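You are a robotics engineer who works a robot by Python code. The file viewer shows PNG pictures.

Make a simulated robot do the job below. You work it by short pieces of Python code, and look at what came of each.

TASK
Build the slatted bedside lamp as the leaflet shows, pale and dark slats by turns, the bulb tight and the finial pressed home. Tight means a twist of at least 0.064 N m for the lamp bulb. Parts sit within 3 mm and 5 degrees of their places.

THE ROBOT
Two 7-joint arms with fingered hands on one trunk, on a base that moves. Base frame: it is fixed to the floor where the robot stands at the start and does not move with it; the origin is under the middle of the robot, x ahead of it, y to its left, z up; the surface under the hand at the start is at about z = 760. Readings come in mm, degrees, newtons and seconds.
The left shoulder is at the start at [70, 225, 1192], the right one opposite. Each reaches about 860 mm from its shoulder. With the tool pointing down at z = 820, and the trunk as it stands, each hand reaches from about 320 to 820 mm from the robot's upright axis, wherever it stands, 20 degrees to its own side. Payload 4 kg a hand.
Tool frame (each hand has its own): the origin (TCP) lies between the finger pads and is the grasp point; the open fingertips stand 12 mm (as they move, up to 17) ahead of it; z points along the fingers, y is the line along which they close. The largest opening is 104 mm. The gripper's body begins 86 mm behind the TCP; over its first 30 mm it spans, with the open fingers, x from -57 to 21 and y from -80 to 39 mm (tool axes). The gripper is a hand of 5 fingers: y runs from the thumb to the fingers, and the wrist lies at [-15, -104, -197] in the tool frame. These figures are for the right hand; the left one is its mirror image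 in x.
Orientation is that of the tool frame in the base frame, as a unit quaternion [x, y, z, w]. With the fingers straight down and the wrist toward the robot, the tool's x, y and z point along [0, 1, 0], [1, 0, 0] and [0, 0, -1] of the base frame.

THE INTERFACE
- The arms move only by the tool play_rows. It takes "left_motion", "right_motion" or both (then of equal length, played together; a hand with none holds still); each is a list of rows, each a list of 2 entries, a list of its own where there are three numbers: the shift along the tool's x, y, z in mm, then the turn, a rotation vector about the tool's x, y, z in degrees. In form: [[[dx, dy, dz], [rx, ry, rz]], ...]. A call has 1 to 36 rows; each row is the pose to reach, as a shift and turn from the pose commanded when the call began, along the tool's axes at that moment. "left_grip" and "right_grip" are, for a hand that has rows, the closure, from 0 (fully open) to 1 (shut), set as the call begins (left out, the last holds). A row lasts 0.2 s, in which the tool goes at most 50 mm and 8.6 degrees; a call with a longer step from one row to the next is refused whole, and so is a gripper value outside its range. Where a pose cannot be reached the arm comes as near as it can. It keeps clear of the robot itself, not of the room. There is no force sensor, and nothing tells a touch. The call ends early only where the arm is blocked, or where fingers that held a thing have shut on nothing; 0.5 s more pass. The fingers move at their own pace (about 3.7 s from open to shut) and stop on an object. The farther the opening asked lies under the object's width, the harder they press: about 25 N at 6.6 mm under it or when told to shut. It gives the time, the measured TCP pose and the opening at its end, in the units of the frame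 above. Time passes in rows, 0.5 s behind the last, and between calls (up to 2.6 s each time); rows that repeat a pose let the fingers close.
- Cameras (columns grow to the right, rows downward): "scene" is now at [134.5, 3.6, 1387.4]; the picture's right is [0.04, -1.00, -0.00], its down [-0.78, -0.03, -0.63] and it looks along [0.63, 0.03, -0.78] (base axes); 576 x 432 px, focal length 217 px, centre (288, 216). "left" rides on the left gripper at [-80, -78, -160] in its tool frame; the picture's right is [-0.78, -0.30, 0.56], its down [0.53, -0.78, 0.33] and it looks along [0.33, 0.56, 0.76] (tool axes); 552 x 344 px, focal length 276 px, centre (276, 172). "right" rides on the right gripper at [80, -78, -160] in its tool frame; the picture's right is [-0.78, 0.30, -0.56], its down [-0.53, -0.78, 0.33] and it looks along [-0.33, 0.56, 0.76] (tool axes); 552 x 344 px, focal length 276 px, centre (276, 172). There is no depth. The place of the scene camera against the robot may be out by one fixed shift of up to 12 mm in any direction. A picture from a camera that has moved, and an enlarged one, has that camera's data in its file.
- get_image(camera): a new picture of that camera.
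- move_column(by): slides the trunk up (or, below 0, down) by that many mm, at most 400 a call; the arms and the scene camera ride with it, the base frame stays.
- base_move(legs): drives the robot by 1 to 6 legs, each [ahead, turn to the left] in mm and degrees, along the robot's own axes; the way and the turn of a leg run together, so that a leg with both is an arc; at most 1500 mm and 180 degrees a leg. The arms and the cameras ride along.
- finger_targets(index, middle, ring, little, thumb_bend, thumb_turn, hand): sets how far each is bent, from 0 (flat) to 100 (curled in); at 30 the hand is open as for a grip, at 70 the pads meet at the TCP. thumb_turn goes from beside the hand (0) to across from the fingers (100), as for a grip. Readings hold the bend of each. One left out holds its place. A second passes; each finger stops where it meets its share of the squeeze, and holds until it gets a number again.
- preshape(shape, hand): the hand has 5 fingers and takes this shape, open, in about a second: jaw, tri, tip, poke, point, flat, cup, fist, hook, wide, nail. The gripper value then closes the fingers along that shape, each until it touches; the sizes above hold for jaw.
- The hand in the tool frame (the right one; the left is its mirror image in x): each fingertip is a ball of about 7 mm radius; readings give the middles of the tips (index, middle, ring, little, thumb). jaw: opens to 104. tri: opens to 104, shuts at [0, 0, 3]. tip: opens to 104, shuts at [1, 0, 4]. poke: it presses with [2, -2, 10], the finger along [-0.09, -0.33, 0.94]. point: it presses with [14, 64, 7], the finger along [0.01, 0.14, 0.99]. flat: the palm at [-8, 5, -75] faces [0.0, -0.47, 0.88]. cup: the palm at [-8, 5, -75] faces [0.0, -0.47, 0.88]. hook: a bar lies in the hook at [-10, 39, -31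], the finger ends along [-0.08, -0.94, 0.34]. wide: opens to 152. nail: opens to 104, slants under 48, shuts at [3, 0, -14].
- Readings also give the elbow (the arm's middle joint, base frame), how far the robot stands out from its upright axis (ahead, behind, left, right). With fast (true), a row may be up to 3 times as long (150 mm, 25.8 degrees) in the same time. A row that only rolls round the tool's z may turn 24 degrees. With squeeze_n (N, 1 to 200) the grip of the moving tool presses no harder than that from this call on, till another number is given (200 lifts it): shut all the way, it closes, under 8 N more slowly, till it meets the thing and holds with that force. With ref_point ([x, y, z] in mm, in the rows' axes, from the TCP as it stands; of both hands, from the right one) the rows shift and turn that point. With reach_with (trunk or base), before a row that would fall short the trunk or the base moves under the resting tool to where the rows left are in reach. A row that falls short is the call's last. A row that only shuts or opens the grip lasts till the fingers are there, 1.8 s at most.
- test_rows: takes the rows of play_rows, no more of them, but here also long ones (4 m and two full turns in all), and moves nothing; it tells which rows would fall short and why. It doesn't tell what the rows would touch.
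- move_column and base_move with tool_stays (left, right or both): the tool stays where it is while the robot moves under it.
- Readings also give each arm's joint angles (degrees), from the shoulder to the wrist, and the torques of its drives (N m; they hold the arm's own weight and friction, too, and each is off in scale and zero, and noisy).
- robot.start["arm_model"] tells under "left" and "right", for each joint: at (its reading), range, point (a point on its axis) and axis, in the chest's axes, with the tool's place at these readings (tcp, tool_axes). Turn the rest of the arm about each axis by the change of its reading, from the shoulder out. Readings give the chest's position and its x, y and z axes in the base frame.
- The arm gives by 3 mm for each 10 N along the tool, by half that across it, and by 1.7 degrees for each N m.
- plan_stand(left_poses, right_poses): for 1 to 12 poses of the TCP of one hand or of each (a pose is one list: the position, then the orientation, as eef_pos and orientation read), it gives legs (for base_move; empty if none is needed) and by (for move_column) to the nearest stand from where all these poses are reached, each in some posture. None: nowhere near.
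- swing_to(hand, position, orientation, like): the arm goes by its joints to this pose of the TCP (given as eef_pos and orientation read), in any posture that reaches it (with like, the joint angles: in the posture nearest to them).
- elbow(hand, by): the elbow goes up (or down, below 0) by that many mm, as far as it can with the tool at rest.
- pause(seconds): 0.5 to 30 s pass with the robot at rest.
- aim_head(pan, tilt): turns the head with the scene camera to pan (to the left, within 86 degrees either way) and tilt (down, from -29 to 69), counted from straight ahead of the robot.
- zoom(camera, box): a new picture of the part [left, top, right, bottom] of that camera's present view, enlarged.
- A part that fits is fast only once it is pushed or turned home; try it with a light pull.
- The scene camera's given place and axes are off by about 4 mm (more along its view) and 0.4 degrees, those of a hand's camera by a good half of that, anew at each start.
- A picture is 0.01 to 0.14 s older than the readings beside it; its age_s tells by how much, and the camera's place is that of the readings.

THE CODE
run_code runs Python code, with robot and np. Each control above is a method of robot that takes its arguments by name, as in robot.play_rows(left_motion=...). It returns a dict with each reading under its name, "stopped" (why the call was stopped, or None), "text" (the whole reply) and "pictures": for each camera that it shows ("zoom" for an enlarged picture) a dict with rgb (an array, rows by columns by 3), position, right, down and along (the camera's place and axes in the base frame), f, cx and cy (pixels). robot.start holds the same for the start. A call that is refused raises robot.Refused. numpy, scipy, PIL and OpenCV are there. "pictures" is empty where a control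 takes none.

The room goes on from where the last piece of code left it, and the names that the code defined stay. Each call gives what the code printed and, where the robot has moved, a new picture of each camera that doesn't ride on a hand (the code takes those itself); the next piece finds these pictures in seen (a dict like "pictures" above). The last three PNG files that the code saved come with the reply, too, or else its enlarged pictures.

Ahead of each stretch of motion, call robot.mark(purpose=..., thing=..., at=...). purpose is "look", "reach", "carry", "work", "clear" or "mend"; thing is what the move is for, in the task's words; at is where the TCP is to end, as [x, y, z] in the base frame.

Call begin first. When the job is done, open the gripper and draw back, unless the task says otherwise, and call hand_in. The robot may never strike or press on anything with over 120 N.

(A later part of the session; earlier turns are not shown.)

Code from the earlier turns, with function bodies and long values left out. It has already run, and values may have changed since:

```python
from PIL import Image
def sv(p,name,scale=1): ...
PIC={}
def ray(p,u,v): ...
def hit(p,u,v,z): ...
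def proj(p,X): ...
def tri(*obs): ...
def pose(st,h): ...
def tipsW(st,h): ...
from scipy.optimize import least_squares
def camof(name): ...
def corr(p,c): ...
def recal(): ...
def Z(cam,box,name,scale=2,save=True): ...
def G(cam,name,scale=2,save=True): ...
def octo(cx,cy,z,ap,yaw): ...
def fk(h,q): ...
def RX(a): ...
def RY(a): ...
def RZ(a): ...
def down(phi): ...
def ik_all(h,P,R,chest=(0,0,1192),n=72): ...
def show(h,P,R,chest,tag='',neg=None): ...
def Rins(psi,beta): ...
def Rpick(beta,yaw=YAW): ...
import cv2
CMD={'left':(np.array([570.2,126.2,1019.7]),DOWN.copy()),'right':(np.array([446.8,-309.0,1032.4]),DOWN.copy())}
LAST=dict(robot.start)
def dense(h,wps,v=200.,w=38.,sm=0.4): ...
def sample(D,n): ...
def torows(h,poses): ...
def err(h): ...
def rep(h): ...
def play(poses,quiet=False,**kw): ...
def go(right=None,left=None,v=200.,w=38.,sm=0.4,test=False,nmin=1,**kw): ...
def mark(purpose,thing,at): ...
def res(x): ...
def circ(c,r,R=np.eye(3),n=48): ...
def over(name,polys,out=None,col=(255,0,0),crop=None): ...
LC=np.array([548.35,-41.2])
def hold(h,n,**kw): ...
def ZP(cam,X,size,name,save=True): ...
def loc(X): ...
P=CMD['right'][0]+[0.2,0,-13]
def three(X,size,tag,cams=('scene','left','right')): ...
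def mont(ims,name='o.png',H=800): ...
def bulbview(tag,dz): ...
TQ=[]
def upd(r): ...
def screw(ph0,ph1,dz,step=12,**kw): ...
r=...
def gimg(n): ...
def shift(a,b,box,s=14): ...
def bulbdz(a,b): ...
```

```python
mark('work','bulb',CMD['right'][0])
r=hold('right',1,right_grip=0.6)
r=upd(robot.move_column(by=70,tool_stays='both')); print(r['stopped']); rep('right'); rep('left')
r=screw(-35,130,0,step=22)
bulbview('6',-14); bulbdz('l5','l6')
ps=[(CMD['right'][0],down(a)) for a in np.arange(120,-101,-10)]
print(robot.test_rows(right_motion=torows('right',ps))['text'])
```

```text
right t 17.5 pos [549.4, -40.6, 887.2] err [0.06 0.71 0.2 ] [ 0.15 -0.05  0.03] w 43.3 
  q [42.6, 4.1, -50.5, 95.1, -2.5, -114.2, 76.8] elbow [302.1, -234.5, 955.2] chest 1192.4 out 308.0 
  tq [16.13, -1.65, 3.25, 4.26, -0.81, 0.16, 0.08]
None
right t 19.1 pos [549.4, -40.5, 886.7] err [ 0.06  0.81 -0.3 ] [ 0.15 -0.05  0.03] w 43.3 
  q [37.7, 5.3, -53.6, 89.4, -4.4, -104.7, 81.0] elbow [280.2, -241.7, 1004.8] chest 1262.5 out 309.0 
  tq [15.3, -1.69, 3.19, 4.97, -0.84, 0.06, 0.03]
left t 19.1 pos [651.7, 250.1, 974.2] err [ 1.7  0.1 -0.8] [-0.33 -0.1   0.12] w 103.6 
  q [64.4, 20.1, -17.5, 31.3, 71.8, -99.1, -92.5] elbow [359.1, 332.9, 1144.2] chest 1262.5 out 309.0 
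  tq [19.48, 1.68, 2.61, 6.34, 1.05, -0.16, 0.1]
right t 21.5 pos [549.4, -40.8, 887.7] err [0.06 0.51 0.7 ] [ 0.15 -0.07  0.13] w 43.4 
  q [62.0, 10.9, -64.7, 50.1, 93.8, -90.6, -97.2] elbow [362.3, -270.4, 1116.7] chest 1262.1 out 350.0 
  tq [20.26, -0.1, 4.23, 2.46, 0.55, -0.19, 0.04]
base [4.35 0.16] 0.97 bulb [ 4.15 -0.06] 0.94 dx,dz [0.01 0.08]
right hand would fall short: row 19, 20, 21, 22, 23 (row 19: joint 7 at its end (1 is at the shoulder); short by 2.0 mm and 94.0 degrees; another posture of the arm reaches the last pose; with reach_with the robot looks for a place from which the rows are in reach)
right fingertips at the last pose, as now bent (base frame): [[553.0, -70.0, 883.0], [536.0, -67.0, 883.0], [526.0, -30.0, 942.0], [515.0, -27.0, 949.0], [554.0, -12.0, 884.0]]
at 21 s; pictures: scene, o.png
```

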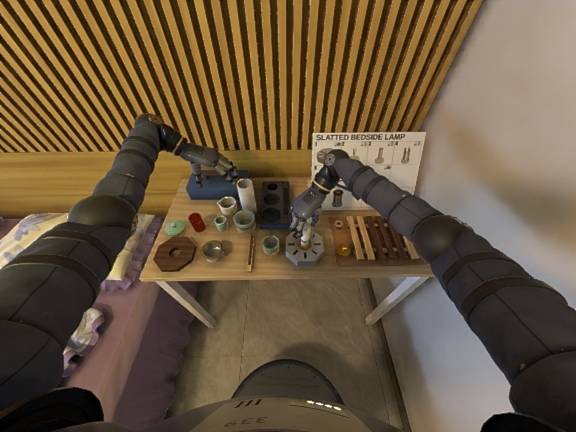

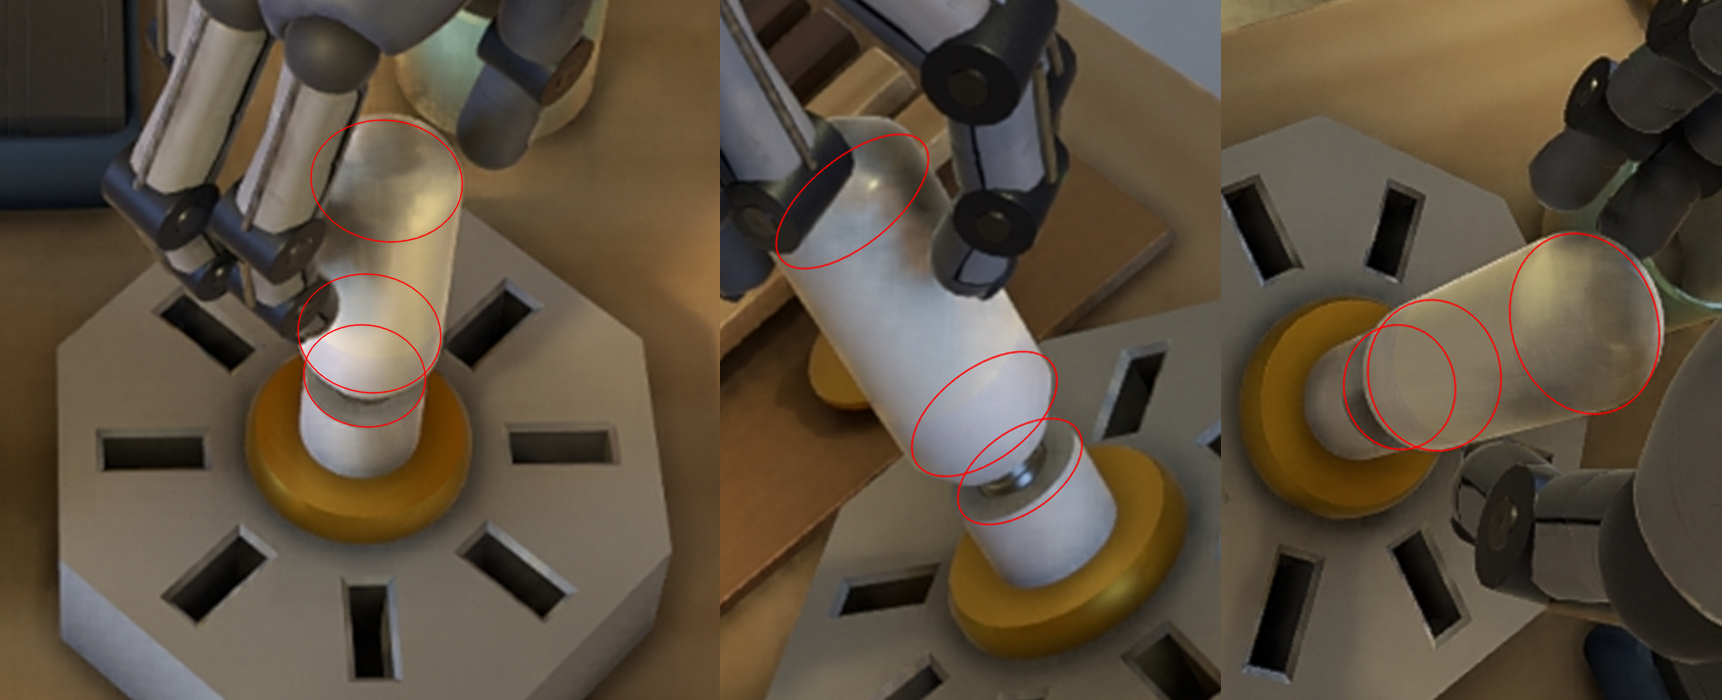

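```python
mark('work','bulb',CMD['right'][0])
r=hold('right',1,right_grip=1.0,squeeze_n=8); print(LAST['right_fingertips'])
r=screw(130,-48,-1.3,step=16); print(LAST['right_fingertips'])
bulbview('7',-15.4); bulbdz('l6','l7')
```

```text
right t 23.2 pos [549.0, -40.2, 887.7] err [-0.34  1.11  0.7 ] [ 0.    0.   -0.01] w 23.3 
  q [62.0, 11.0, -64.7, 50.3, 93.8, -90.5, -96.9] elbow [362.6, -269.3, 1116.8] chest 1262.3 out 350.0 
  tq [20.41, 0.94, 4.24, 2.54, 0.36, -0.15, 0.08]
[[8.7, 17.9, 3.6], [-9.1, 16.7, 4.8], [-25.4, -7.0, -58.7], [-36.3, -7.4, -65.7], [0.3, -21.1, 3.4]]
right t 26.4 pos [549.2, -41.9, 887.4] err [-0.14 -0.59  1.7 ] [-0.07 -0.15 -0.27] w 23.8 
  q [39.4, 1.5, -53.6, 83.7, -5.9, -111.0, 91.5] elbow [288.8, -219.9, 1017.7] chest 1261.9 out 308.0 
  tq [15.85, -3.99, 3.15, 4.74, -0.84, 0.41, 0.19]
[[8.6, 16.6, 4.3], [-9.1, 16.7, 4.8], [-26.1, -5.4, -65.3], [-37.4, -5.1, -70.4], [0.3, -21.1, 3.4]]
base [ 0.23 -0.15] 0.99 bulb [2.57 2.61] 0.9 dx,dz [-0.11 -1.  ]
at 26 s; pictures: scene, o.png
```

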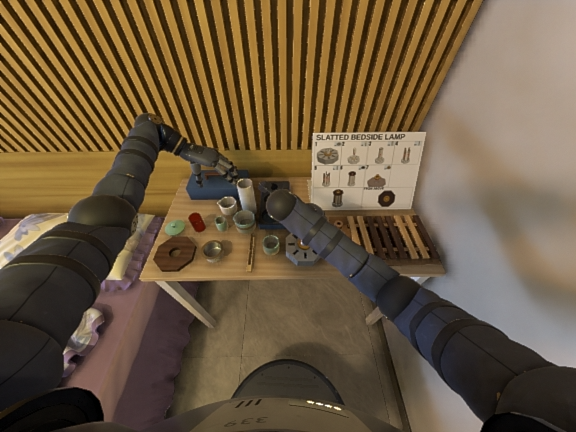

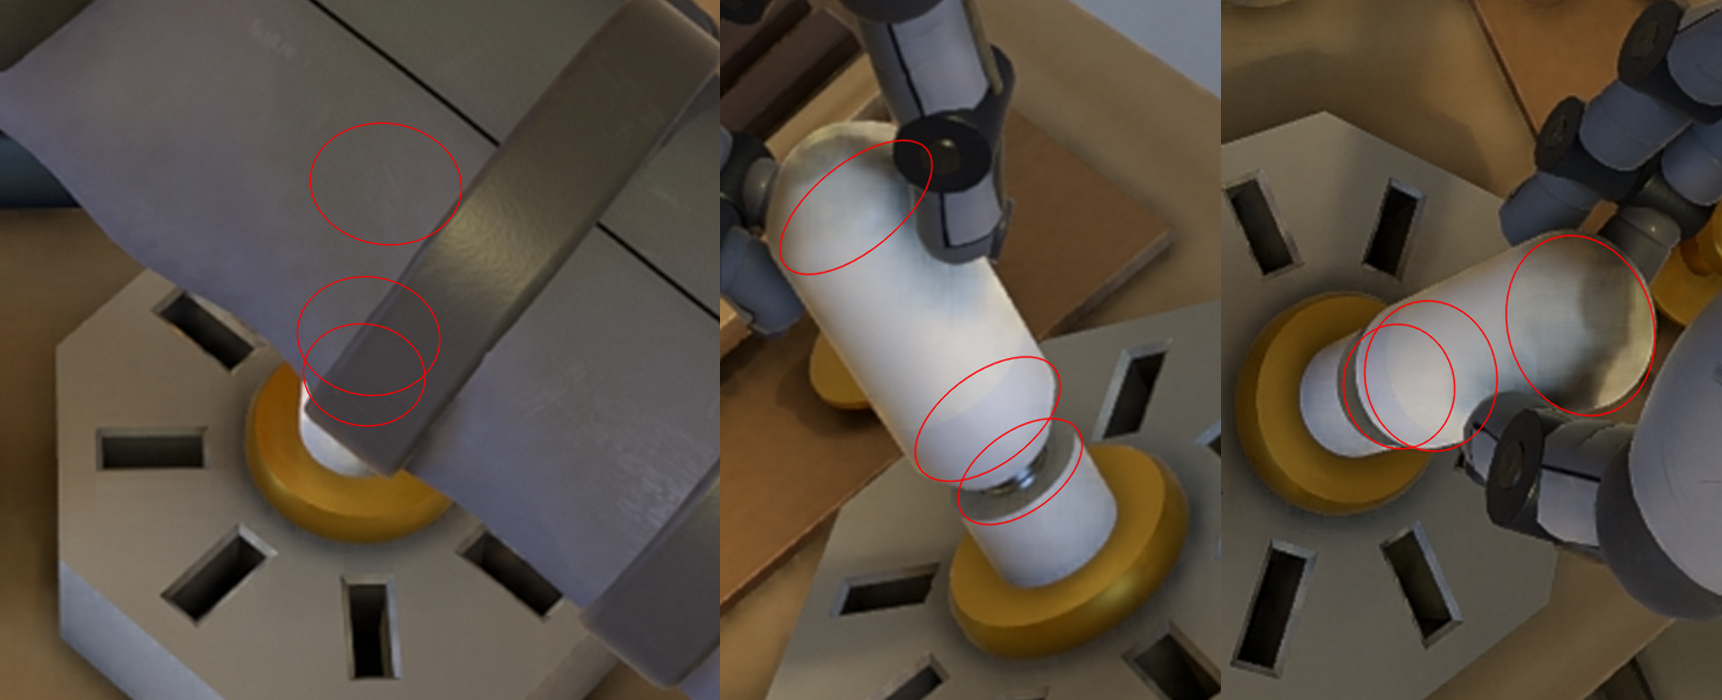

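```python
def stroke(sq,ph0=132,ph1=-48):
    mark('work','bulb',CMD['right'][0])
    hold('right',1,right_grip=0.62,quiet=True)
    y=CMD['right'][1][:,1]; ph=np.degrees(np.arctan2(y[1],y[0]))
    screw(ph,ph0,0,step=23,quiet=True)
    hold('right',1,right_grip=1.0,squeeze_n=sq); print(LAST['right_fingertips'])
    screw(ph0,ph1,-0.9,step=16); print(LAST['right_fingertips'])
stroke(6)
bulbview('8',-16.4); bulbdz('l7','l8')
```

```text
right t 31.6 pos [549.8, -41.0, 886.5] err [0.46 0.31 0.8 ] [-0.15  0.07 -0.06] w 23.7 
  q [64.2, 11.1, -69.8, 49.1, 98.0, -89.4, -99.1] elbow [366.5, -270.6, 1127.1] chest 1262.3 out 348.0 
  tq [20.7, 0.53, 4.63, 2.15, 0.41, -0.14, 0.11]
[[8.7, 16.8, 3.9], [-9.5, 17.4, 3.5], [-24.9, -6.9, -60.3], [-35.8, -6.4, -66.3], [-0.1, -19.7, 2.7]]
right t 34.6 pos [549.3, -40.4, 884.4] err [-0.04  0.91 -0.4 ] [-0.08  0.21 -0.16] w 23.1 
  q [43.1, 3.8, -58.8, 83.5, 0.9, -111.3, 96.1] elbow [302.7, -231.0, 1025.0] chest 1261.5 out 308.0 
  tq [16.25, -3.27, 3.6, 4.47, -0.79, 0.14, 0.17]
[[8.7, 16.8, 3.9], [-9.5, 17.4, 3.5], [-24.9, -4.4, -64.8], [-37.7, -6.0, -71.5], [-1.1, -21.1, 2.7]]
base [0.04 0.33] 0.99 bulb [2.14 3.44] 0.92 dx,dz [-0.03 -1.04]
at 35 s; pictures: scene, o.png
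```

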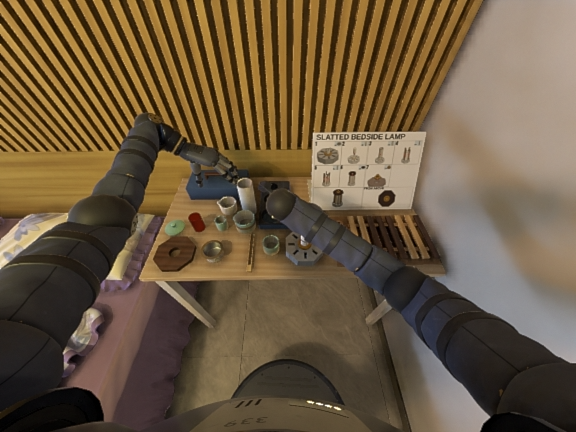

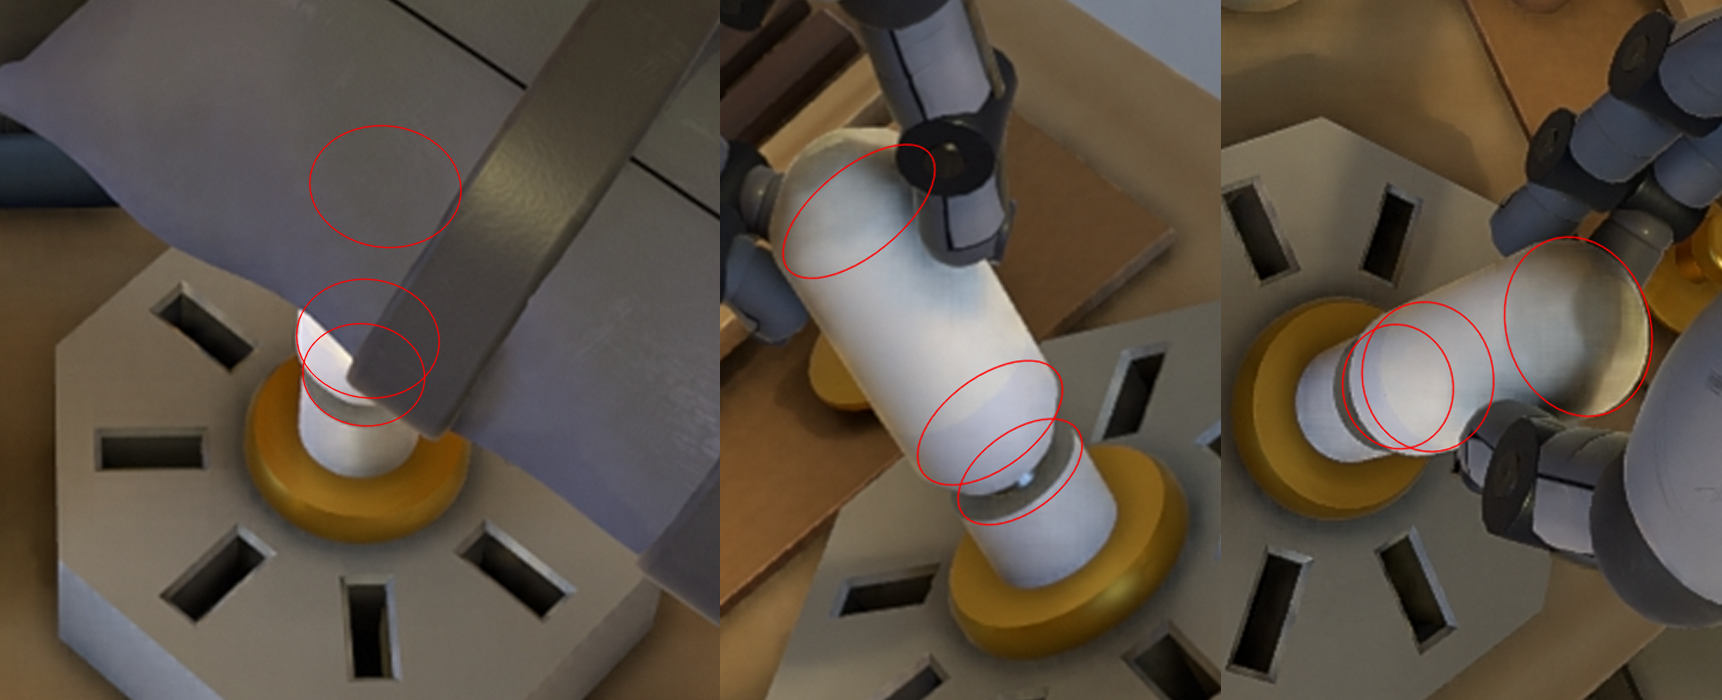

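```python
stroke(6)
bulbview('9',-17.4); bulbdz('l8','l9')
```

```text
right t 40.3 pos [548.5, -39.9, 884.0] err [-0.84  1.41 -0.8 ] [-0.15  0.07 -0.06] w 24.8 
  q [66.3, 11.5, -75.3, 48.7, 103.1, -87.2, -99.9] elbow [373.1, -270.3, 1132.5] chest 1261.1 out 348.0 
  tq [20.36, 1.0, 4.32, 1.77, 0.4, -0.27, 0.13]
[[8.6, 17.3, 2.9], [-8.3, 17.4, 4.0], [-24.7, -7.2, -60.5], [-35.6, -7.8, -65.1], [-0.3, -21.4, 3.2]]
right t 43.4 pos [550.1, -40.8, 885.2] err [0.76 0.51 1.3 ] [ 0.17  0.19 -0.27] w 21.4 
  q [47.4, 6.3, -65.0, 83.5, 8.7, -110.6, 101.8] elbow [319.8, -242.9, 1045.7] chest 1262.2 out 315.0 
  tq [16.67, -2.53, 3.74, 3.56, -0.83, -0.1, 0.12]
[[8.2, 17.7, 4.3], [-9.7, 16.5, 4.0], [-24.8, -5.0, -65.4], [-37.1, -5.7, -70.2], [-1.2, -20.3, 2.8]]
base [ 0.12 -0.05] 0.99 bulb [2.47 2.33] 0.92 dx,dz [-0.15 -0.92]
at 43 s; pictures: scene, o.png
```

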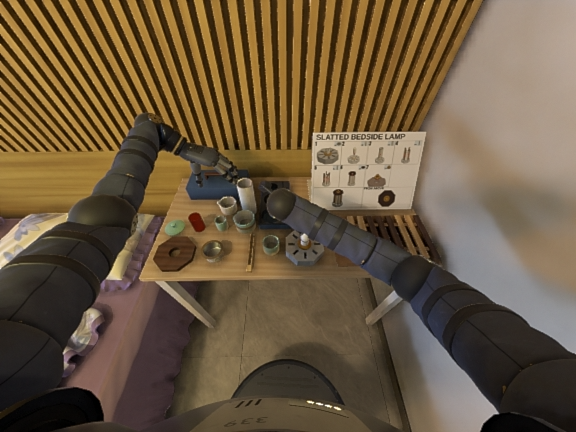

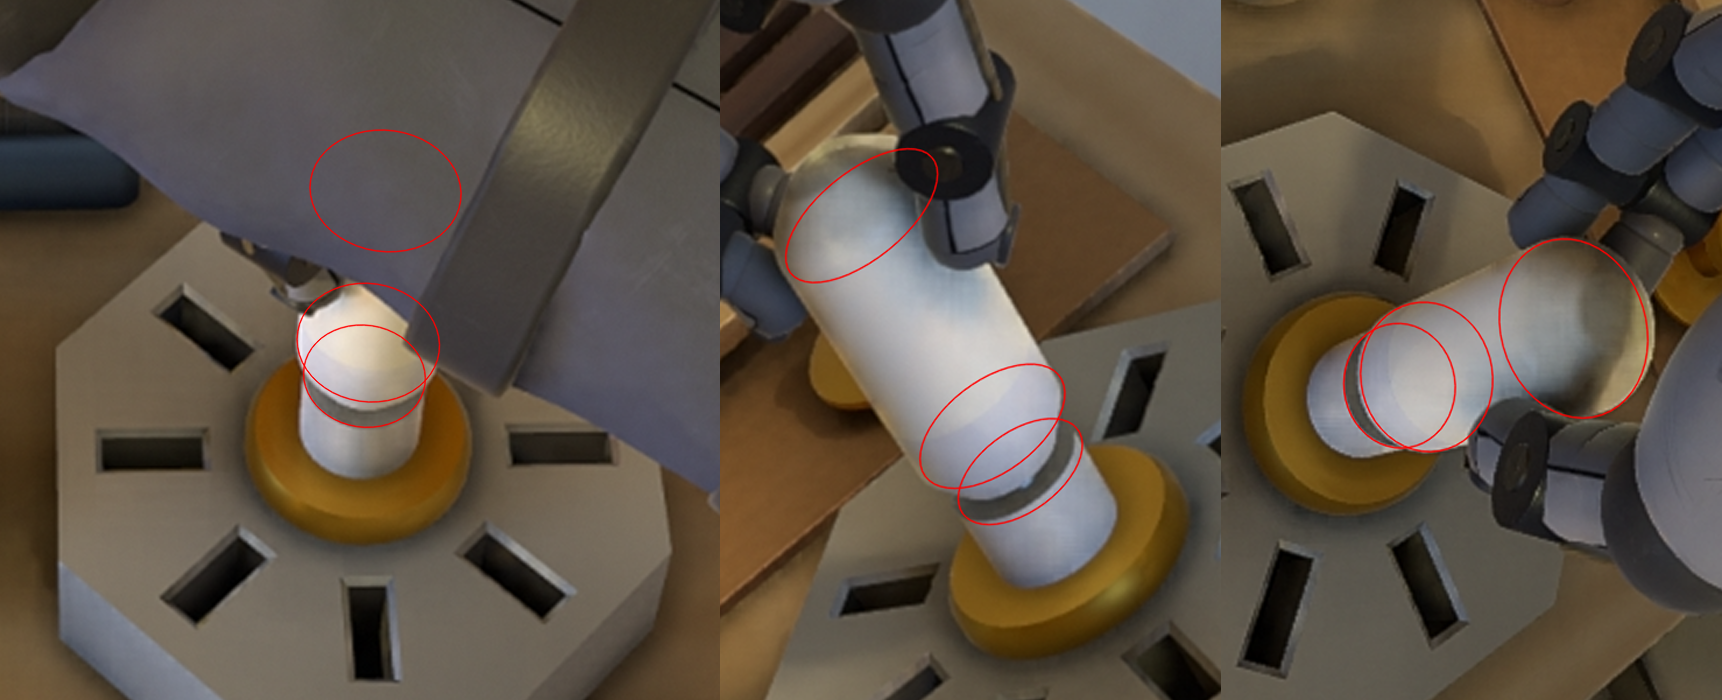

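```python
stroke(6)
bulbview('10',-18.4); bulbdz('l9','l10')
```

```text
right t 48.9 pos [549.1, -40.7, 885.0] err [-0.24  0.61  1.1 ] [ 0.04 -0.11 -0.16] w 23.3 
  q [67.2, 11.8, -77.6, 48.6, 105.3, -86.0, -100.2] elbow [370.5, -270.6, 1136.0] chest 1261.9 out 348.0 
  tq [19.79, -0.62, 4.47, 2.37, 0.94, -0.24, 0.09]
[[7.9, 18.8, 4.4], [-9.4, 18.1, 4.2], [-25.6, -6.6, -60.2], [-35.9, -8.2, -66.3], [0.1, -19.2, 3.7]]
right t 51.9 pos [548.7, -40.5, 882.6] err [-0.64  0.81 -0.4 ] [-0.02 -0.25  0.31] w 22.8 
  q [50.7, 7.9, -70.3, 83.7, 14.0, -109.3, 106.2] elbow [329.0, -253.0, 1059.9] chest 1262.5 out 322.0 
  tq [18.68, -2.22, 5.1, 3.56, -1.32, 0.38, 0.25]
[[7.9, 18.8, 4.4], [-9.4, 18.1, 4.2], [-24.8, -3.1, -65.9], [-36.8, -5.4, -71.6], [-1.1, -20.0, 2.4]]
base [-0.25 -0.38] 0.99 bulb [1.96 2.53] 0.9 dx,dz [-0.07 -1.01]
at 52 s; pictures: scene, o.png
```

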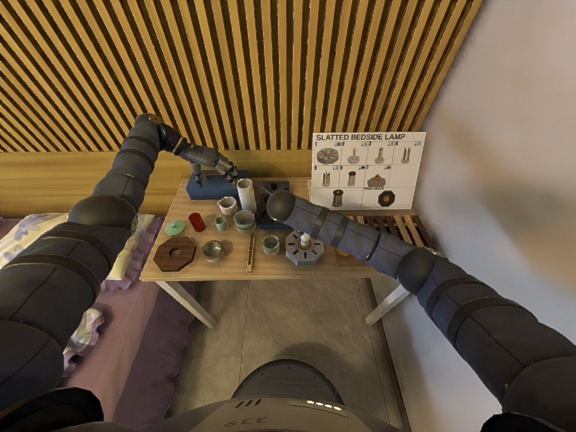

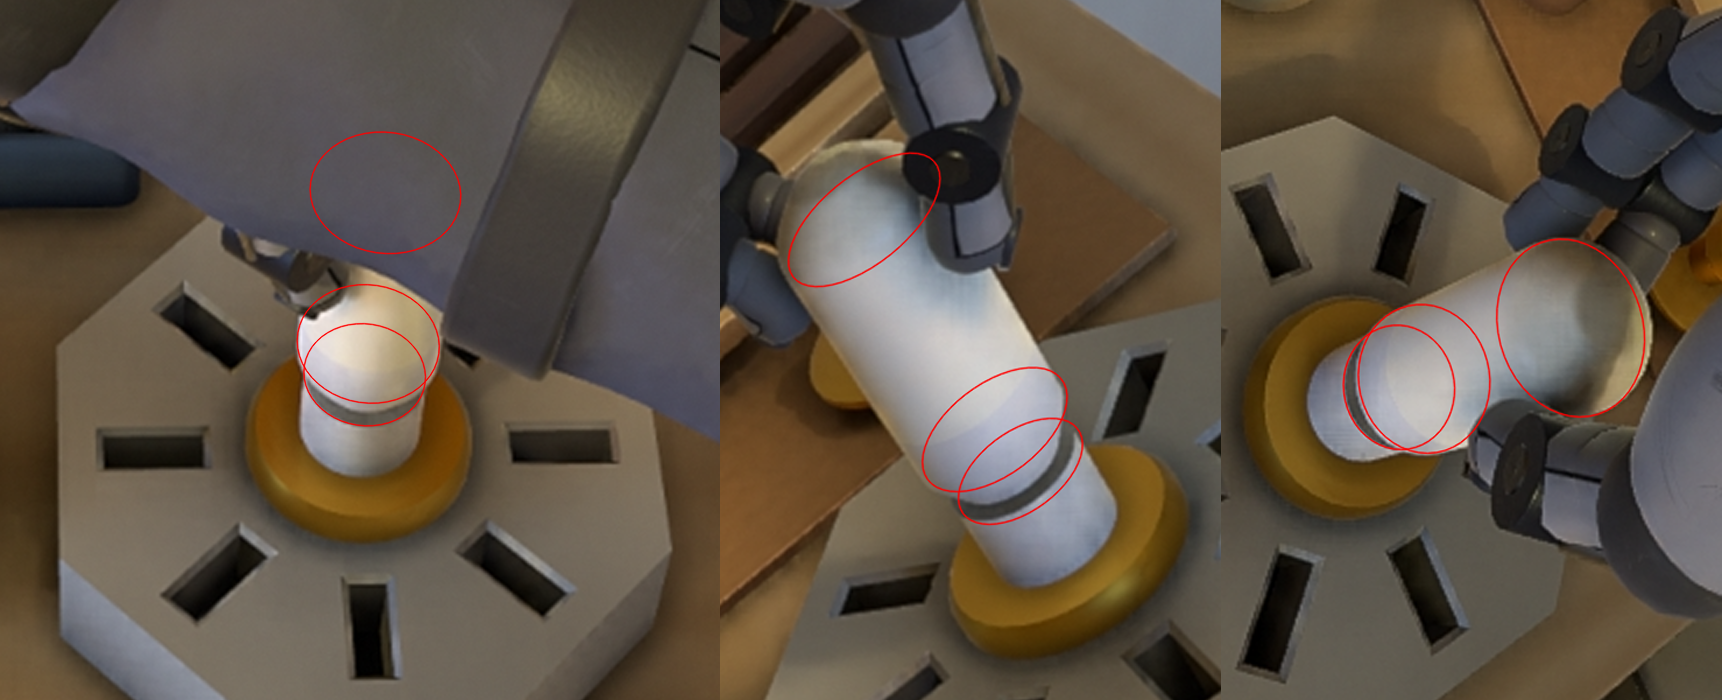

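```python
stroke(6)
bulbview('11',-19.4); bulbdz('l10','l11')
```

```text
right t 57.4 pos [549.1, -40.8, 882.4] err [-0.24  0.51 -0.6 ] [ 0.07  0.15 -0.06] w 22.7 
  q [68.5, 12.0, -81.4, 48.5, 108.6, -84.5, -100.7] elbow [376.7, -275.1, 1144.2] chest 1262.6 out 347.0 
  tq [19.81, -0.83, 4.47, 1.9, 0.96, -0.21, 0.09]
[[8.7, 17.5, 4.0], [-9.5, 17.6, 4.4], [-25.4, -7.2, -59.6], [-35.8, -7.4, -67.2], [-0.4, -19.4, 2.9]]
right t 60.4 pos [549.4, -40.5, 882.4] err [0.06 0.81 0.3 ] [ 0.08 -0.21  0.09] w 22.1 
  q [53.6, 8.7, -74.2, 83.5, 18.4, -108.5, 109.5] elbow [337.4, -259.0, 1073.0] chest 1262.3 out 325.0 
  tq [18.08, -1.35, 5.18, 2.88, -1.04, -0.12, 0.17]
[[8.7, 17.5, 4.0], [-9.5, 17.6, 4.4], [-25.6, -4.6, -65.8], [-37.2, -5.8, -71.3], [-1.0, -19.6, 3.1]]
base [-0.58  1.01] 0.97 bulb [1.44 3.  ] 0.9 dx,dz [-0.14 -0.78]
at 60 s; pictures: scene, o.png
```

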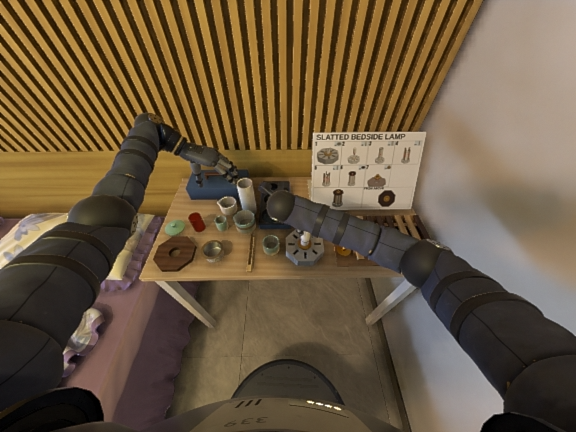

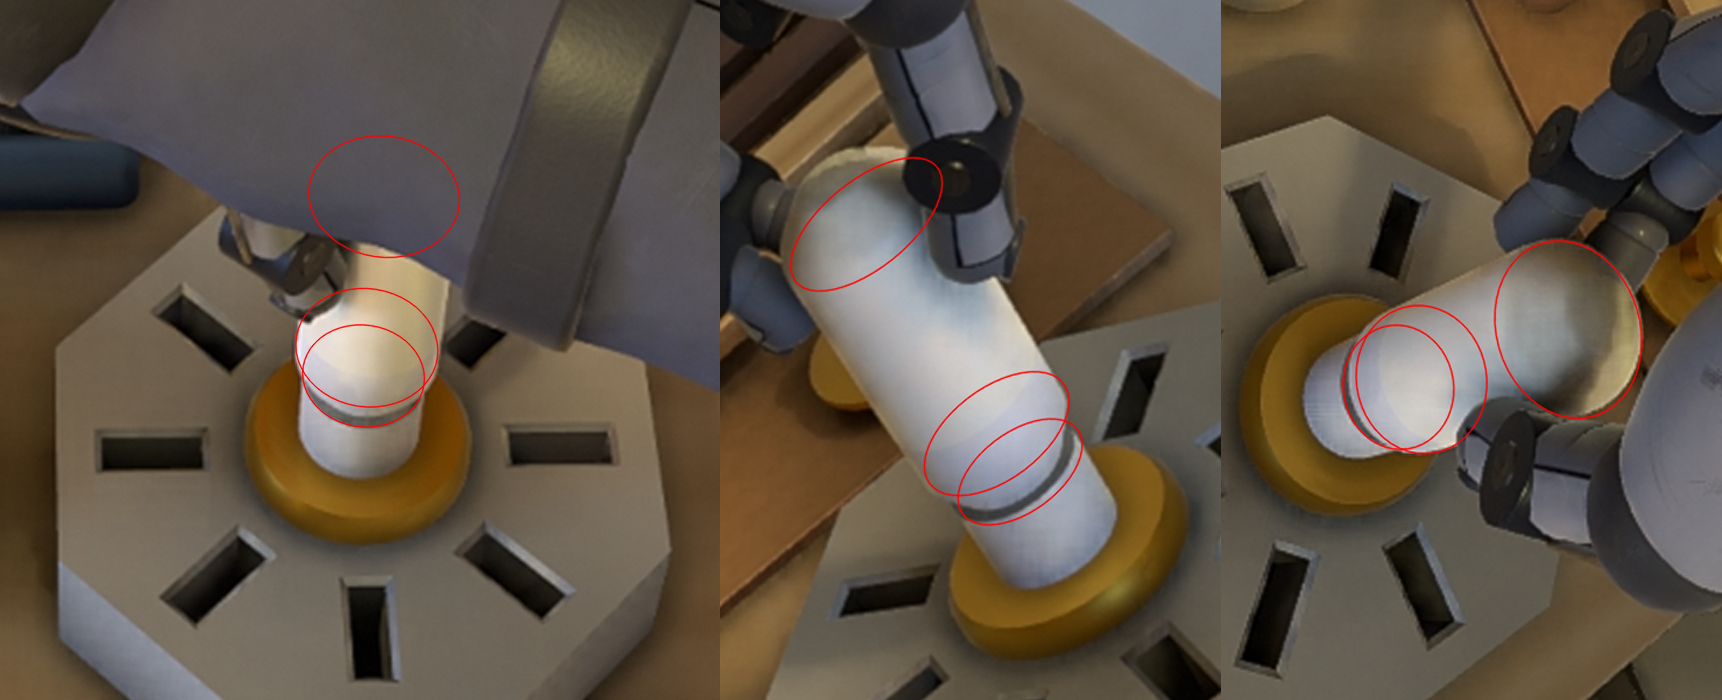

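```python
stroke(6)
bulbview('12',-20.4); bulbdz('l11','l12'); bulbdz('l10','l12')
```

```text
right t 66.0 pos [550.1, -40.3, 883.1] err [0.76 1.01 1.  ] [-0.04  0.11 -0.06] w 24.6 
  q [68.6, 11.8, -81.6, 48.1, 108.8, -84.5, -101.0] elbow [376.8, -274.0, 1145.6] chest 1262.8 out 346.0 
  tq [19.98, -0.78, 4.73, 1.66, 0.88, -0.25, 0.12]
[[9.3, 18.3, 3.0], [-9.2, 18.2, 3.8], [-24.9, -6.9, -59.4], [-36.3, -8.4, -66.6], [-0.2, -19.6, 3.0]]
right t 69.0 pos [546.9, -39.4, 881.9] err [-2.44  1.91  0.7 ] [ 0.15 -0.07 -0.06] w 20.9 
  q [52.7, 8.3, -72.9, 83.4, 17.1, -108.9, 108.4] elbow [336.3, -254.3, 1066.7] chest 1262.9 out 323.0 
  tq [16.59, -0.84, 4.65, 2.74, -0.78, -0.26, 0.15]
[[9.5, 18.3, 4.0], [-9.2, 18.2, 3.8], [-24.6, -4.1, -65.5], [-37.0, -4.8, -69.0], [-0.8, -19.0, 2.6]]
base [ 0.39 -1.05] 0.97 bulb [ 0.43 -0.88] 0.97 dx,dz [ 0.01 -0.04]
base [-0.18 -0.03] 0.99 bulb [1.92 1.95] 0.9 dx,dz [-0.16 -0.79]
at 69 s; pictures: scene, o.png
```

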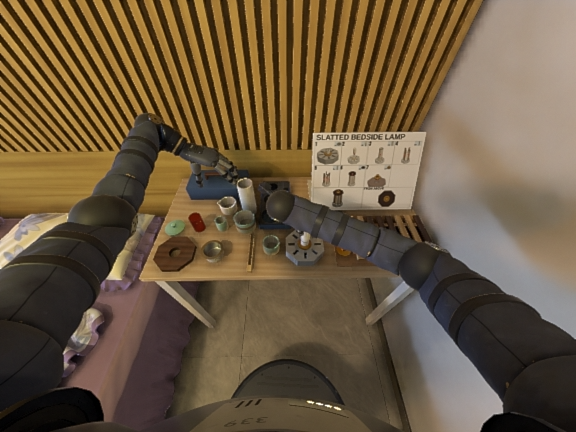

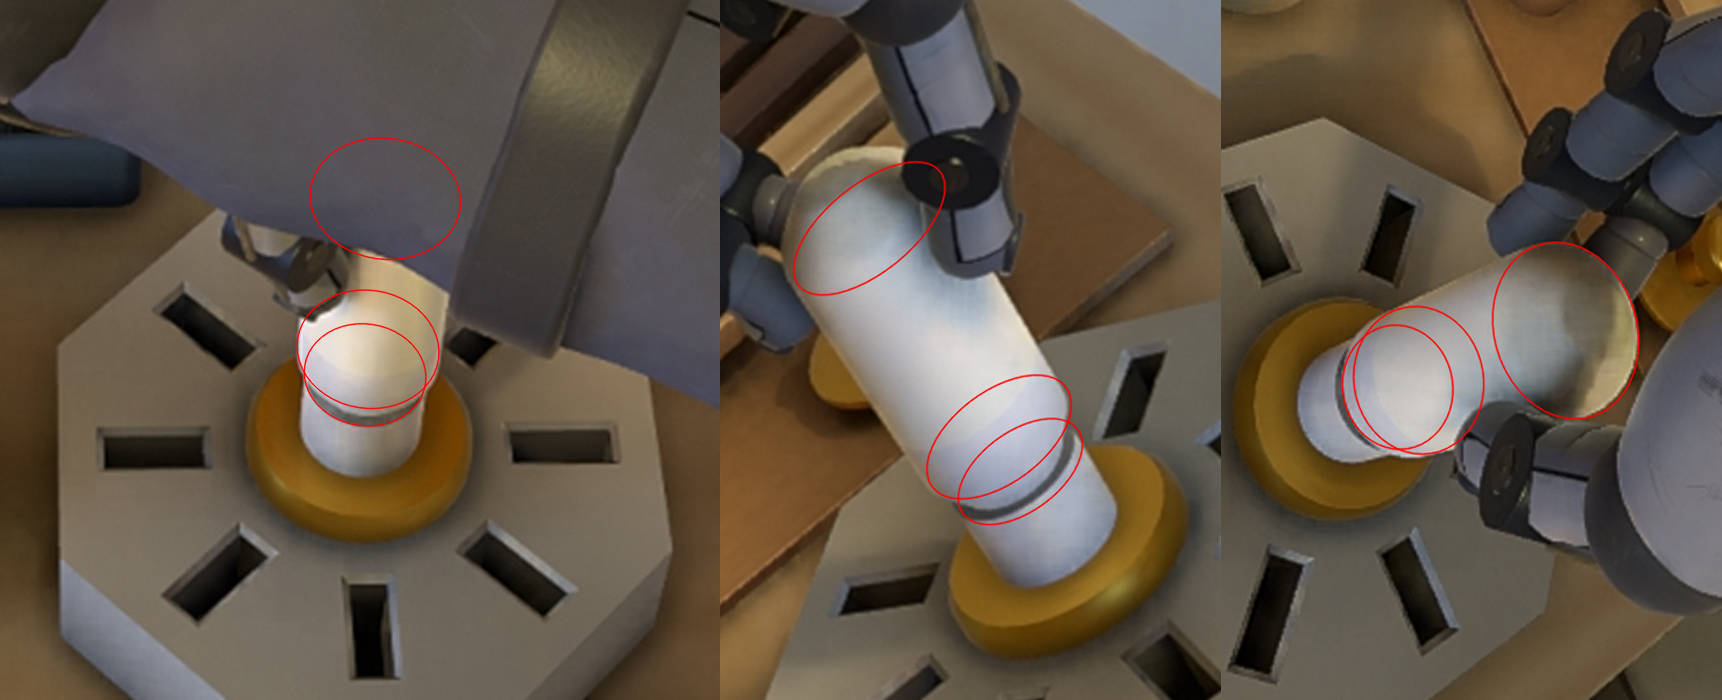

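```python
def wristM(q,tq,h='right'):
    p,R,pts,axs=fk(h,q); M=np.linalg.solve(axs[4:7],np.array(tq[4:7])); return R.T@M
u=np.array([15,104.4,200.5]); 
for d in TQ:
    M=wristM(d['right_joint angles'],d['right_joint torques']); print(d['t'],d['right_grip_width'],round(d['right_joint angles'][6]),M,'twist',round(M@u/u[2],3))
r=robot.get_image(camera='scene'); print(r.keys())
```

```text
12.6 21.2 -84 [-0.17  0.53 -0.21] twist 0.052
16.0 19.9 77 [-0.48  0.89 -0.39] twist 0.033
17.5 43.3 77 [-0.87  0.02  0.09] twist 0.031
19.1 43.3 81 [-0.86 -0.04  0.07] twist -0.017
21.5 43.4 -97 [-0.57  0.12 -0.04] twist -0.02
23.2 23.3 -97 [-0.38  0.13  0.  ] twist 0.041
26.4 23.8 92 [-0.82  0.46 -0.11] twist 0.07
27.8 39.2 91 [-0.86  0.05  0.09] twist 0.048
30.1 39.3 -99 [-0.57  0.13  0.03] twist 0.052
31.6 23.7 -99 [-0.43  0.12  0.04] twist 0.077
34.6 23.1 96 [-0.76  0.28  0.  ] twist 0.091
36.1 40.3 96 [-0.86  0.08  0.06] twist 0.041
38.6 40.7 -100 [-0.6   0.14 -0.02] twist 0.009
40.3 24.8 -100 [-0.43  0.24 -0.02] twist 0.075
43.4 21.4 102 [-0.84  0.13  0.05] twist 0.057
44.9 39.2 102 [-0.88  0.15 -0.02] twist -0.013
47.4 39.2 -100 [-0.54  0.04  0.12] twist 0.1
48.9 23.3 -100 [-0.96  0.11  0.03] twist 0.015
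51.9 22.8 106 [-1.15  0.73 -0.24] twist 0.056
53.4 37.9 106 [-0.89  0.05  0.05] twist 0.009
55.9 38.0 -101 [-0.54  0.14  0.06] twist 0.089
57.4 22.7 -101 [-0.98  0.08  0.05] twist 0.022
60.4 22.1 110 [-1.02  0.29 -0.01] twist 0.069
61.9 38.4 109 [-0.89  0.1   0.04] twist 0.023
64.5 38.4 -101 [-0.55  0.12  0.05] twist 0.069
66.0 24.6 -101 [-0.9   0.14  0.05] twist 0.051
69.0 20.9 108 [-0.82  0.09  0.12] twist 0.106
dict_keys(['stopped', 'text', 'taken', 'pictures'])
at 69 s; pictures: none, as the robot has not moved
```

```python
ps=[(CMD['right'][0],down(a)) for a in np.arange(-52,-81,-4)]
print(robot.test_rows(right_motion=torows('right',ps))['text'])
```

```text
every row is in reach
right fingertips at the last pose, as now bent (base frame): [[561.0, -57.0, 878.0], [543.0, -60.0, 878.0], [524.0, -41.0, 947.0], [512.0, -42.0, 952.0], [545.0, -22.0, 879.0]]
at 69 s; pictures: scene
```

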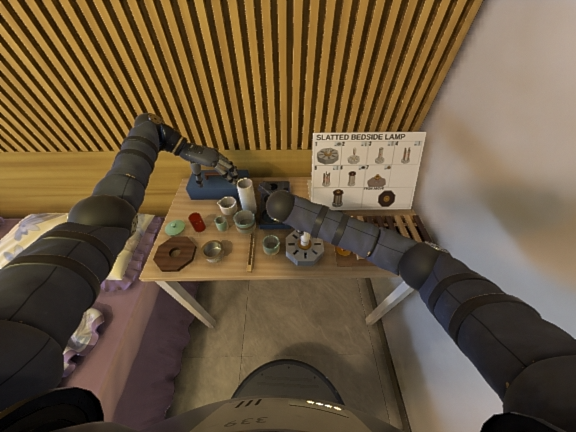

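```python
mark('work','bulb',CMD['right'][0])
p0=CMD['right'][0]
r=play({'right':[(p0,down(a)) for a in (-48,-49,-52,-56,-60,-64,-66)]},right_grip=1.0,squeeze_n=13)
print(LAST['right_fingertips']); M=wristM(LAST['right_joint angles'],LAST['right_joint torques']); print(M,M@u/u[2])
bulbview('13',-19.4); bulbdz('l12','l13')
```

```text
right t 70.7 pos [547.7, -40.1, 882.4] err [-1.64  1.21  1.2 ] [ 0.02 -0.11  0.6 ] w 19.3 
  q [54.7, 3.3, -72.5, 74.2, 21.5, -115.0, 122.1] elbow [345.3, -220.4, 1077.8] chest 1263.1 out 308.0 
  tq [18.05, -1.2, 4.33, 2.32, -0.92, -0.49, 0.36]
[[8.8, 16.8, 3.7], [-9.2, 18.2, 3.8], [-24.6, -4.1, -65.5], [-37.0, -4.8, -69.0], [-4.0, -18.6, 2.5]]
[-0.98  0.24  0.27] 0.3206672655357972
base [-0.16  1.08] 0.97 bulb [-0.13  0.85] 0.97 dx,dz [-0.03  0.05]
at 71 s; pictures: scene, o.png
```

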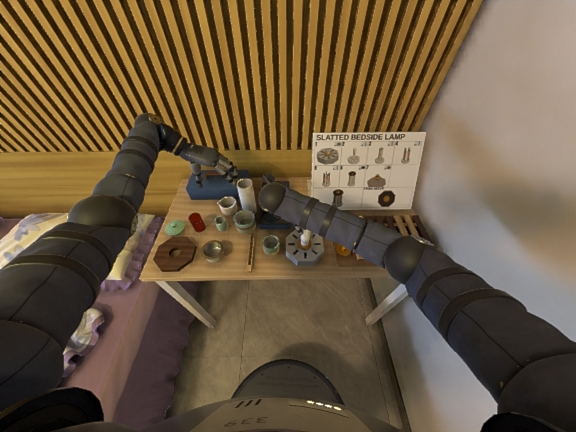

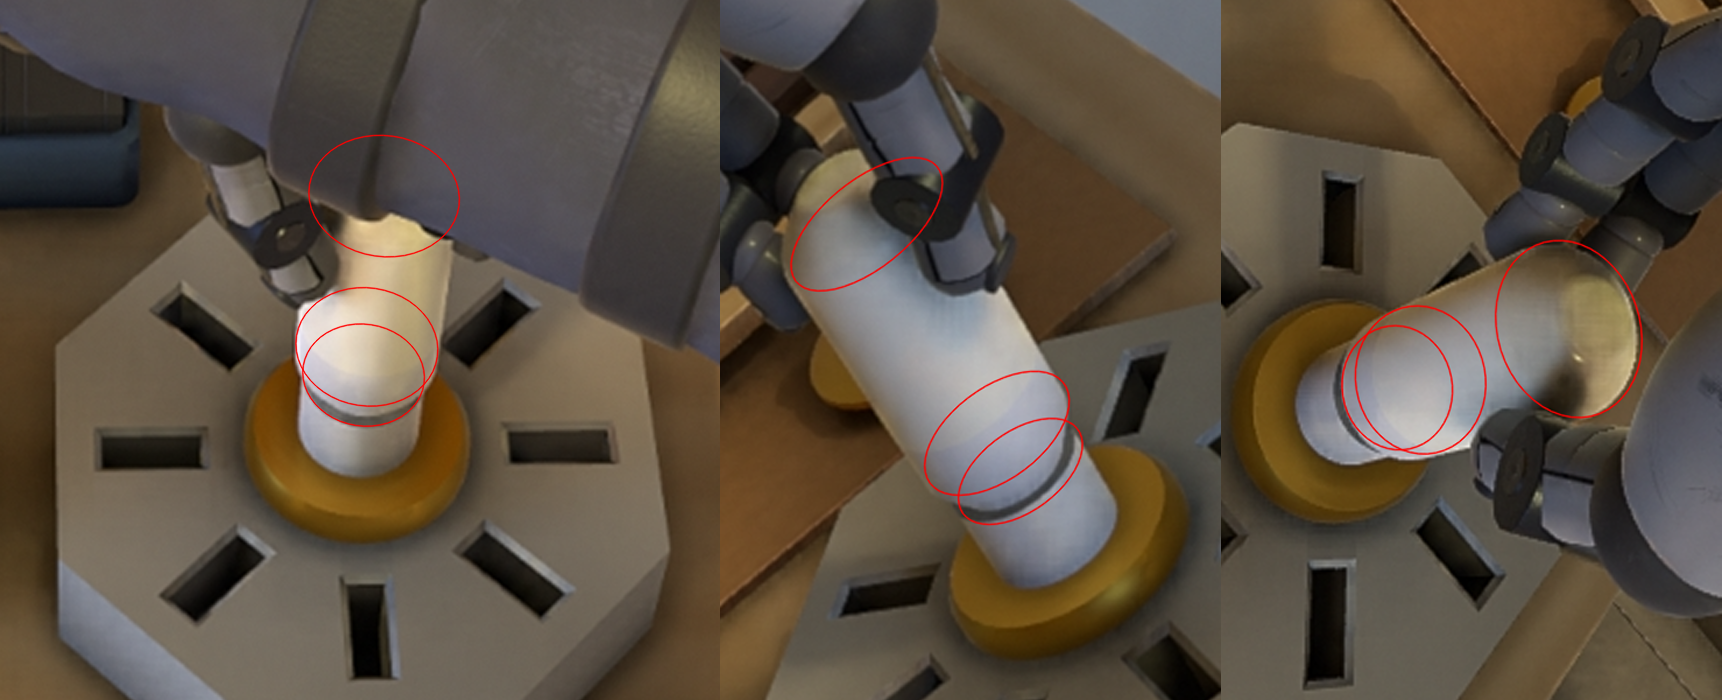

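```python
ZP('scene',[728,188,835],210,'s_tube'); ZP('left',[728,188,835],210,'l_tube');
```

```text
at 71 s; pictures: s_tube.png, l_tube.png
```

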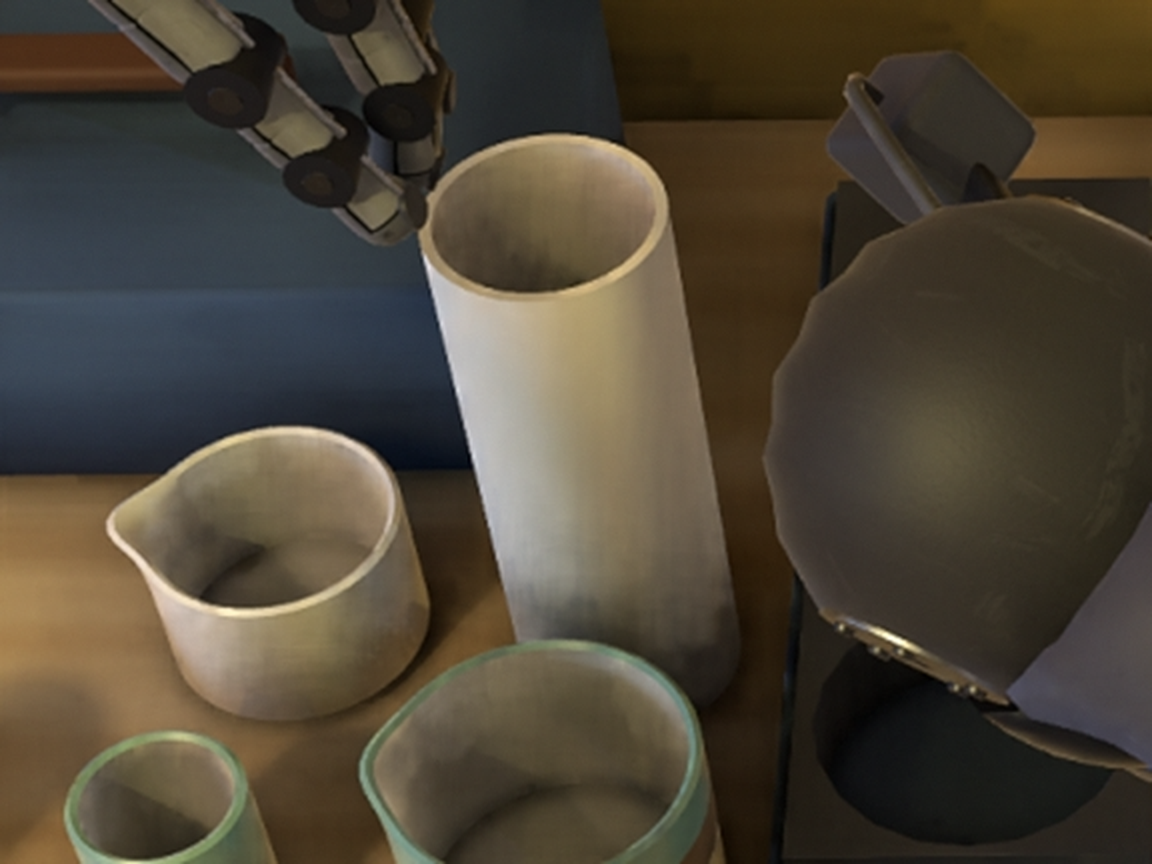

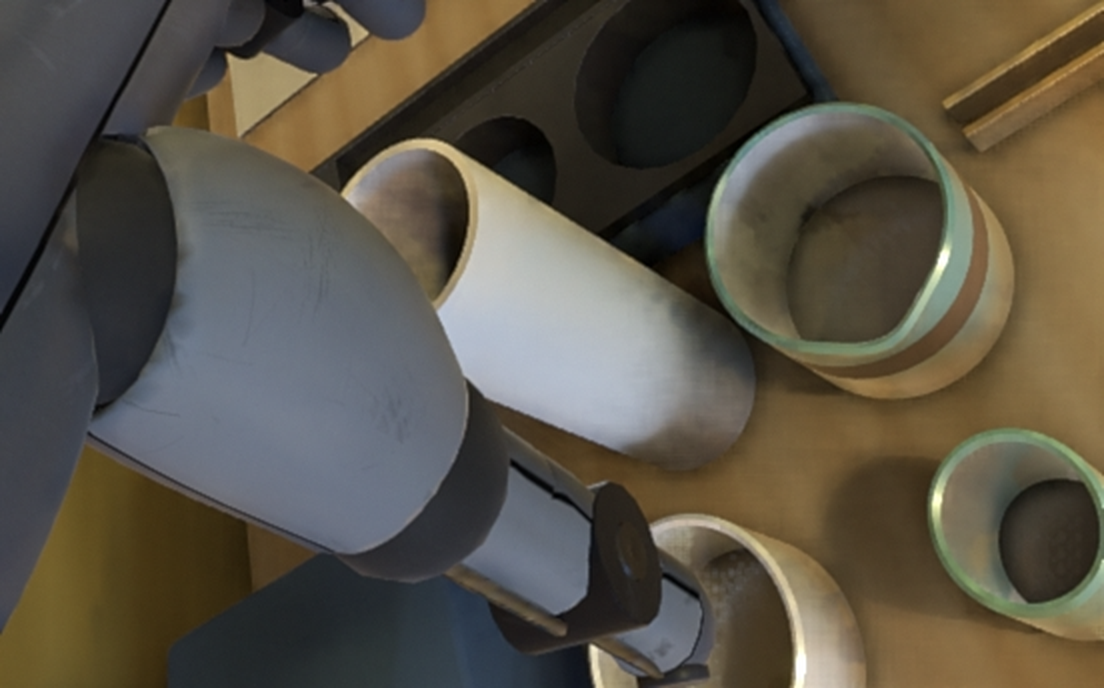

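```python
top=[('s_tube',u_,v_) for u_,v_ in ((560,133),(669,205),(530,299),(420,230),(470,153),(640,262),(640,155),(450,279))]+[('l_tube',u_,v_) for u_,v_ in ((420,139),(477,210),(437,308),(345,190),(460,153),(466,262))]
bot=[('s_tube',740,650),('s_tube',715,700),('l_tube',756,380),('l_tube',680,470),('l_tube',735,440)]
def f(x):
    return [np.linalg.norm(hit(*o,x[2])[:2]-x[:2])-x[3] for o in top]+[np.linalg.norm(hit(*o,760.5)[:2]-x[:2])-x[3] for o in bot]
s=least_squares(f,[728,188,900,28]); print(s.x,s.fun); TUBE=s.x.copy()
CH=(0,0,1262)
for phi in (-50,-40,-30,-15): show('left',[*TUBE[:2],TUBE[2]-22],down(phi),CH,phi,True); show('left',[*LC,1050],down(phi),CH,phi,True)
def sws(h,P,R,ch=None):
    for t in ik_all(h,P,R,ch or CH,24):
        if t[2][5]<0 and -30<=t[0]<=120: print('  ',t[0],round(t[1]),t[2].round(),t[3].round())
sws('left',[*LC,1050],down(-40))
sws('right',[520,-235,830],Rpick(55))
```

```text
[722.41 182.66 912.19  27.9 ] [-0.98  0.03  0.83  0.37  0.26  0.77 -0.55  1.08 -0.54 -1.57 -0.65  0.49 -0.85 -1.17 -0.07  1.04  0.05  1.07  0.4 ]
-50 sw -145.0 130.0 best 20.0 32 [ 58.   9. -17.  34.  49. -67. -55.] [ 357.  273. 1105.]
-50 sw -10.0 150.0 best 90.0 46 [ 89.  23. -91.  96.  72. -55.  28.] [ 380.  338. 1254.]
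-40 sw -145.0 135.0 best 50.0 42 [ 59.  19. -46.  44.  66. -56. -33.] [ 348.  319. 1110.]
-40 sw -10.0 155.0 best 90.0 46 [ 89.  23. -91.  98.  65. -60.  43.] [ 382.  333. 1254.]
-30 sw -140.0 140.0 best 75.0 48 [ 66.  26. -73.  50.  75. -44. -10.] [ 351.  350. 1142.]
-30 sw -5.0 155.0 best 90.0 44 [ 89.  21. -91. 100.  59. -66.  56.] [ 385.  324. 1254.]
-15 sw -140.0 140.0 best 90.0 50 [ 73.  27. -90.  57.  67. -40.  24.] [ 358.  359. 1171.]
-15 sw -5.0 160.0 best 95.0 40 [ 93.  17. -96. 100.  56. -72.  75.] [ 391.  304. 1274.]
   0.0 7 [  38.  -16.  -19.   98.    9. -103.  -10.] [ 280.  128. 1026.]
   15.0 15 [  43.   -6.  -29.   98.   21. -100.    1.] [ 305.  182. 1034.]
   30.0 20 [ 49.   3. -39.  98.  32. -95.  12.] [ 329.  232. 1056.]
   45.0 27 [ 57.  11. -50.  98.  42. -88.  21.] [ 349.  274. 1093.]
   60.0 36 [ 66.  17. -62.  98.  50. -79.  29.] [ 366.  307. 1140.]
   75.0 44 [ 77.  21. -76.  98.  58. -70.  36.] [ 377.  327. 1195.]
   90.0 46 [ 89.  23. -91.  98.  65. -60.  43.] [ 382.  333. 1254.]
   105.0 42 [ 100.   21. -105.   98.   71.  -49.   48.] [ 381.  325. 1313.]
   120.0 28 [ 111.   17. -119.   98.   77.  -38.   53.] [ 373.  303. 1368.]
   -30.0 0 [ -2. -23.   4. 102. -57. -62.  96.] [ 81. -99. 956.]
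   -15.0 12 [ -1. -11.  -6. 102. -51. -71. 104.] [  82. -158.  938.]
   0.0 23 [  1.  -0. -15. 102. -44. -80. 112.] [  93. -219.  932.]
   15.0 27 [  5.  10. -25. 102. -36. -88. 122.] [ 114. -277.  938.]
   30.0 21 [ 11.  20. -37. 102. -27. -94. 132.] [ 143. -328.  956.]
   45.0 16 [ 19.  28. -50. 102. -16. -99. 143.] [ 180. -369.  985.]
   60.0 14 [  30.   34.  -66.  102.   -5. -101.  155.] [ 220. -397. 1023.]
   75.0 5 [  44.   37.  -84.  102.    6. -101.  167.] [ 262. -410. 1066.]
   105.0 2 [  71.   33. -119.  102.   27.  -94. -170.] [ 338. -389. 1160.]
   120.0 13 [  81.   26. -134.  102.   36.  -87. -159.] [ 367. -357. 1203.]
at 71 s; pictures: none, as the robot has not moved
```

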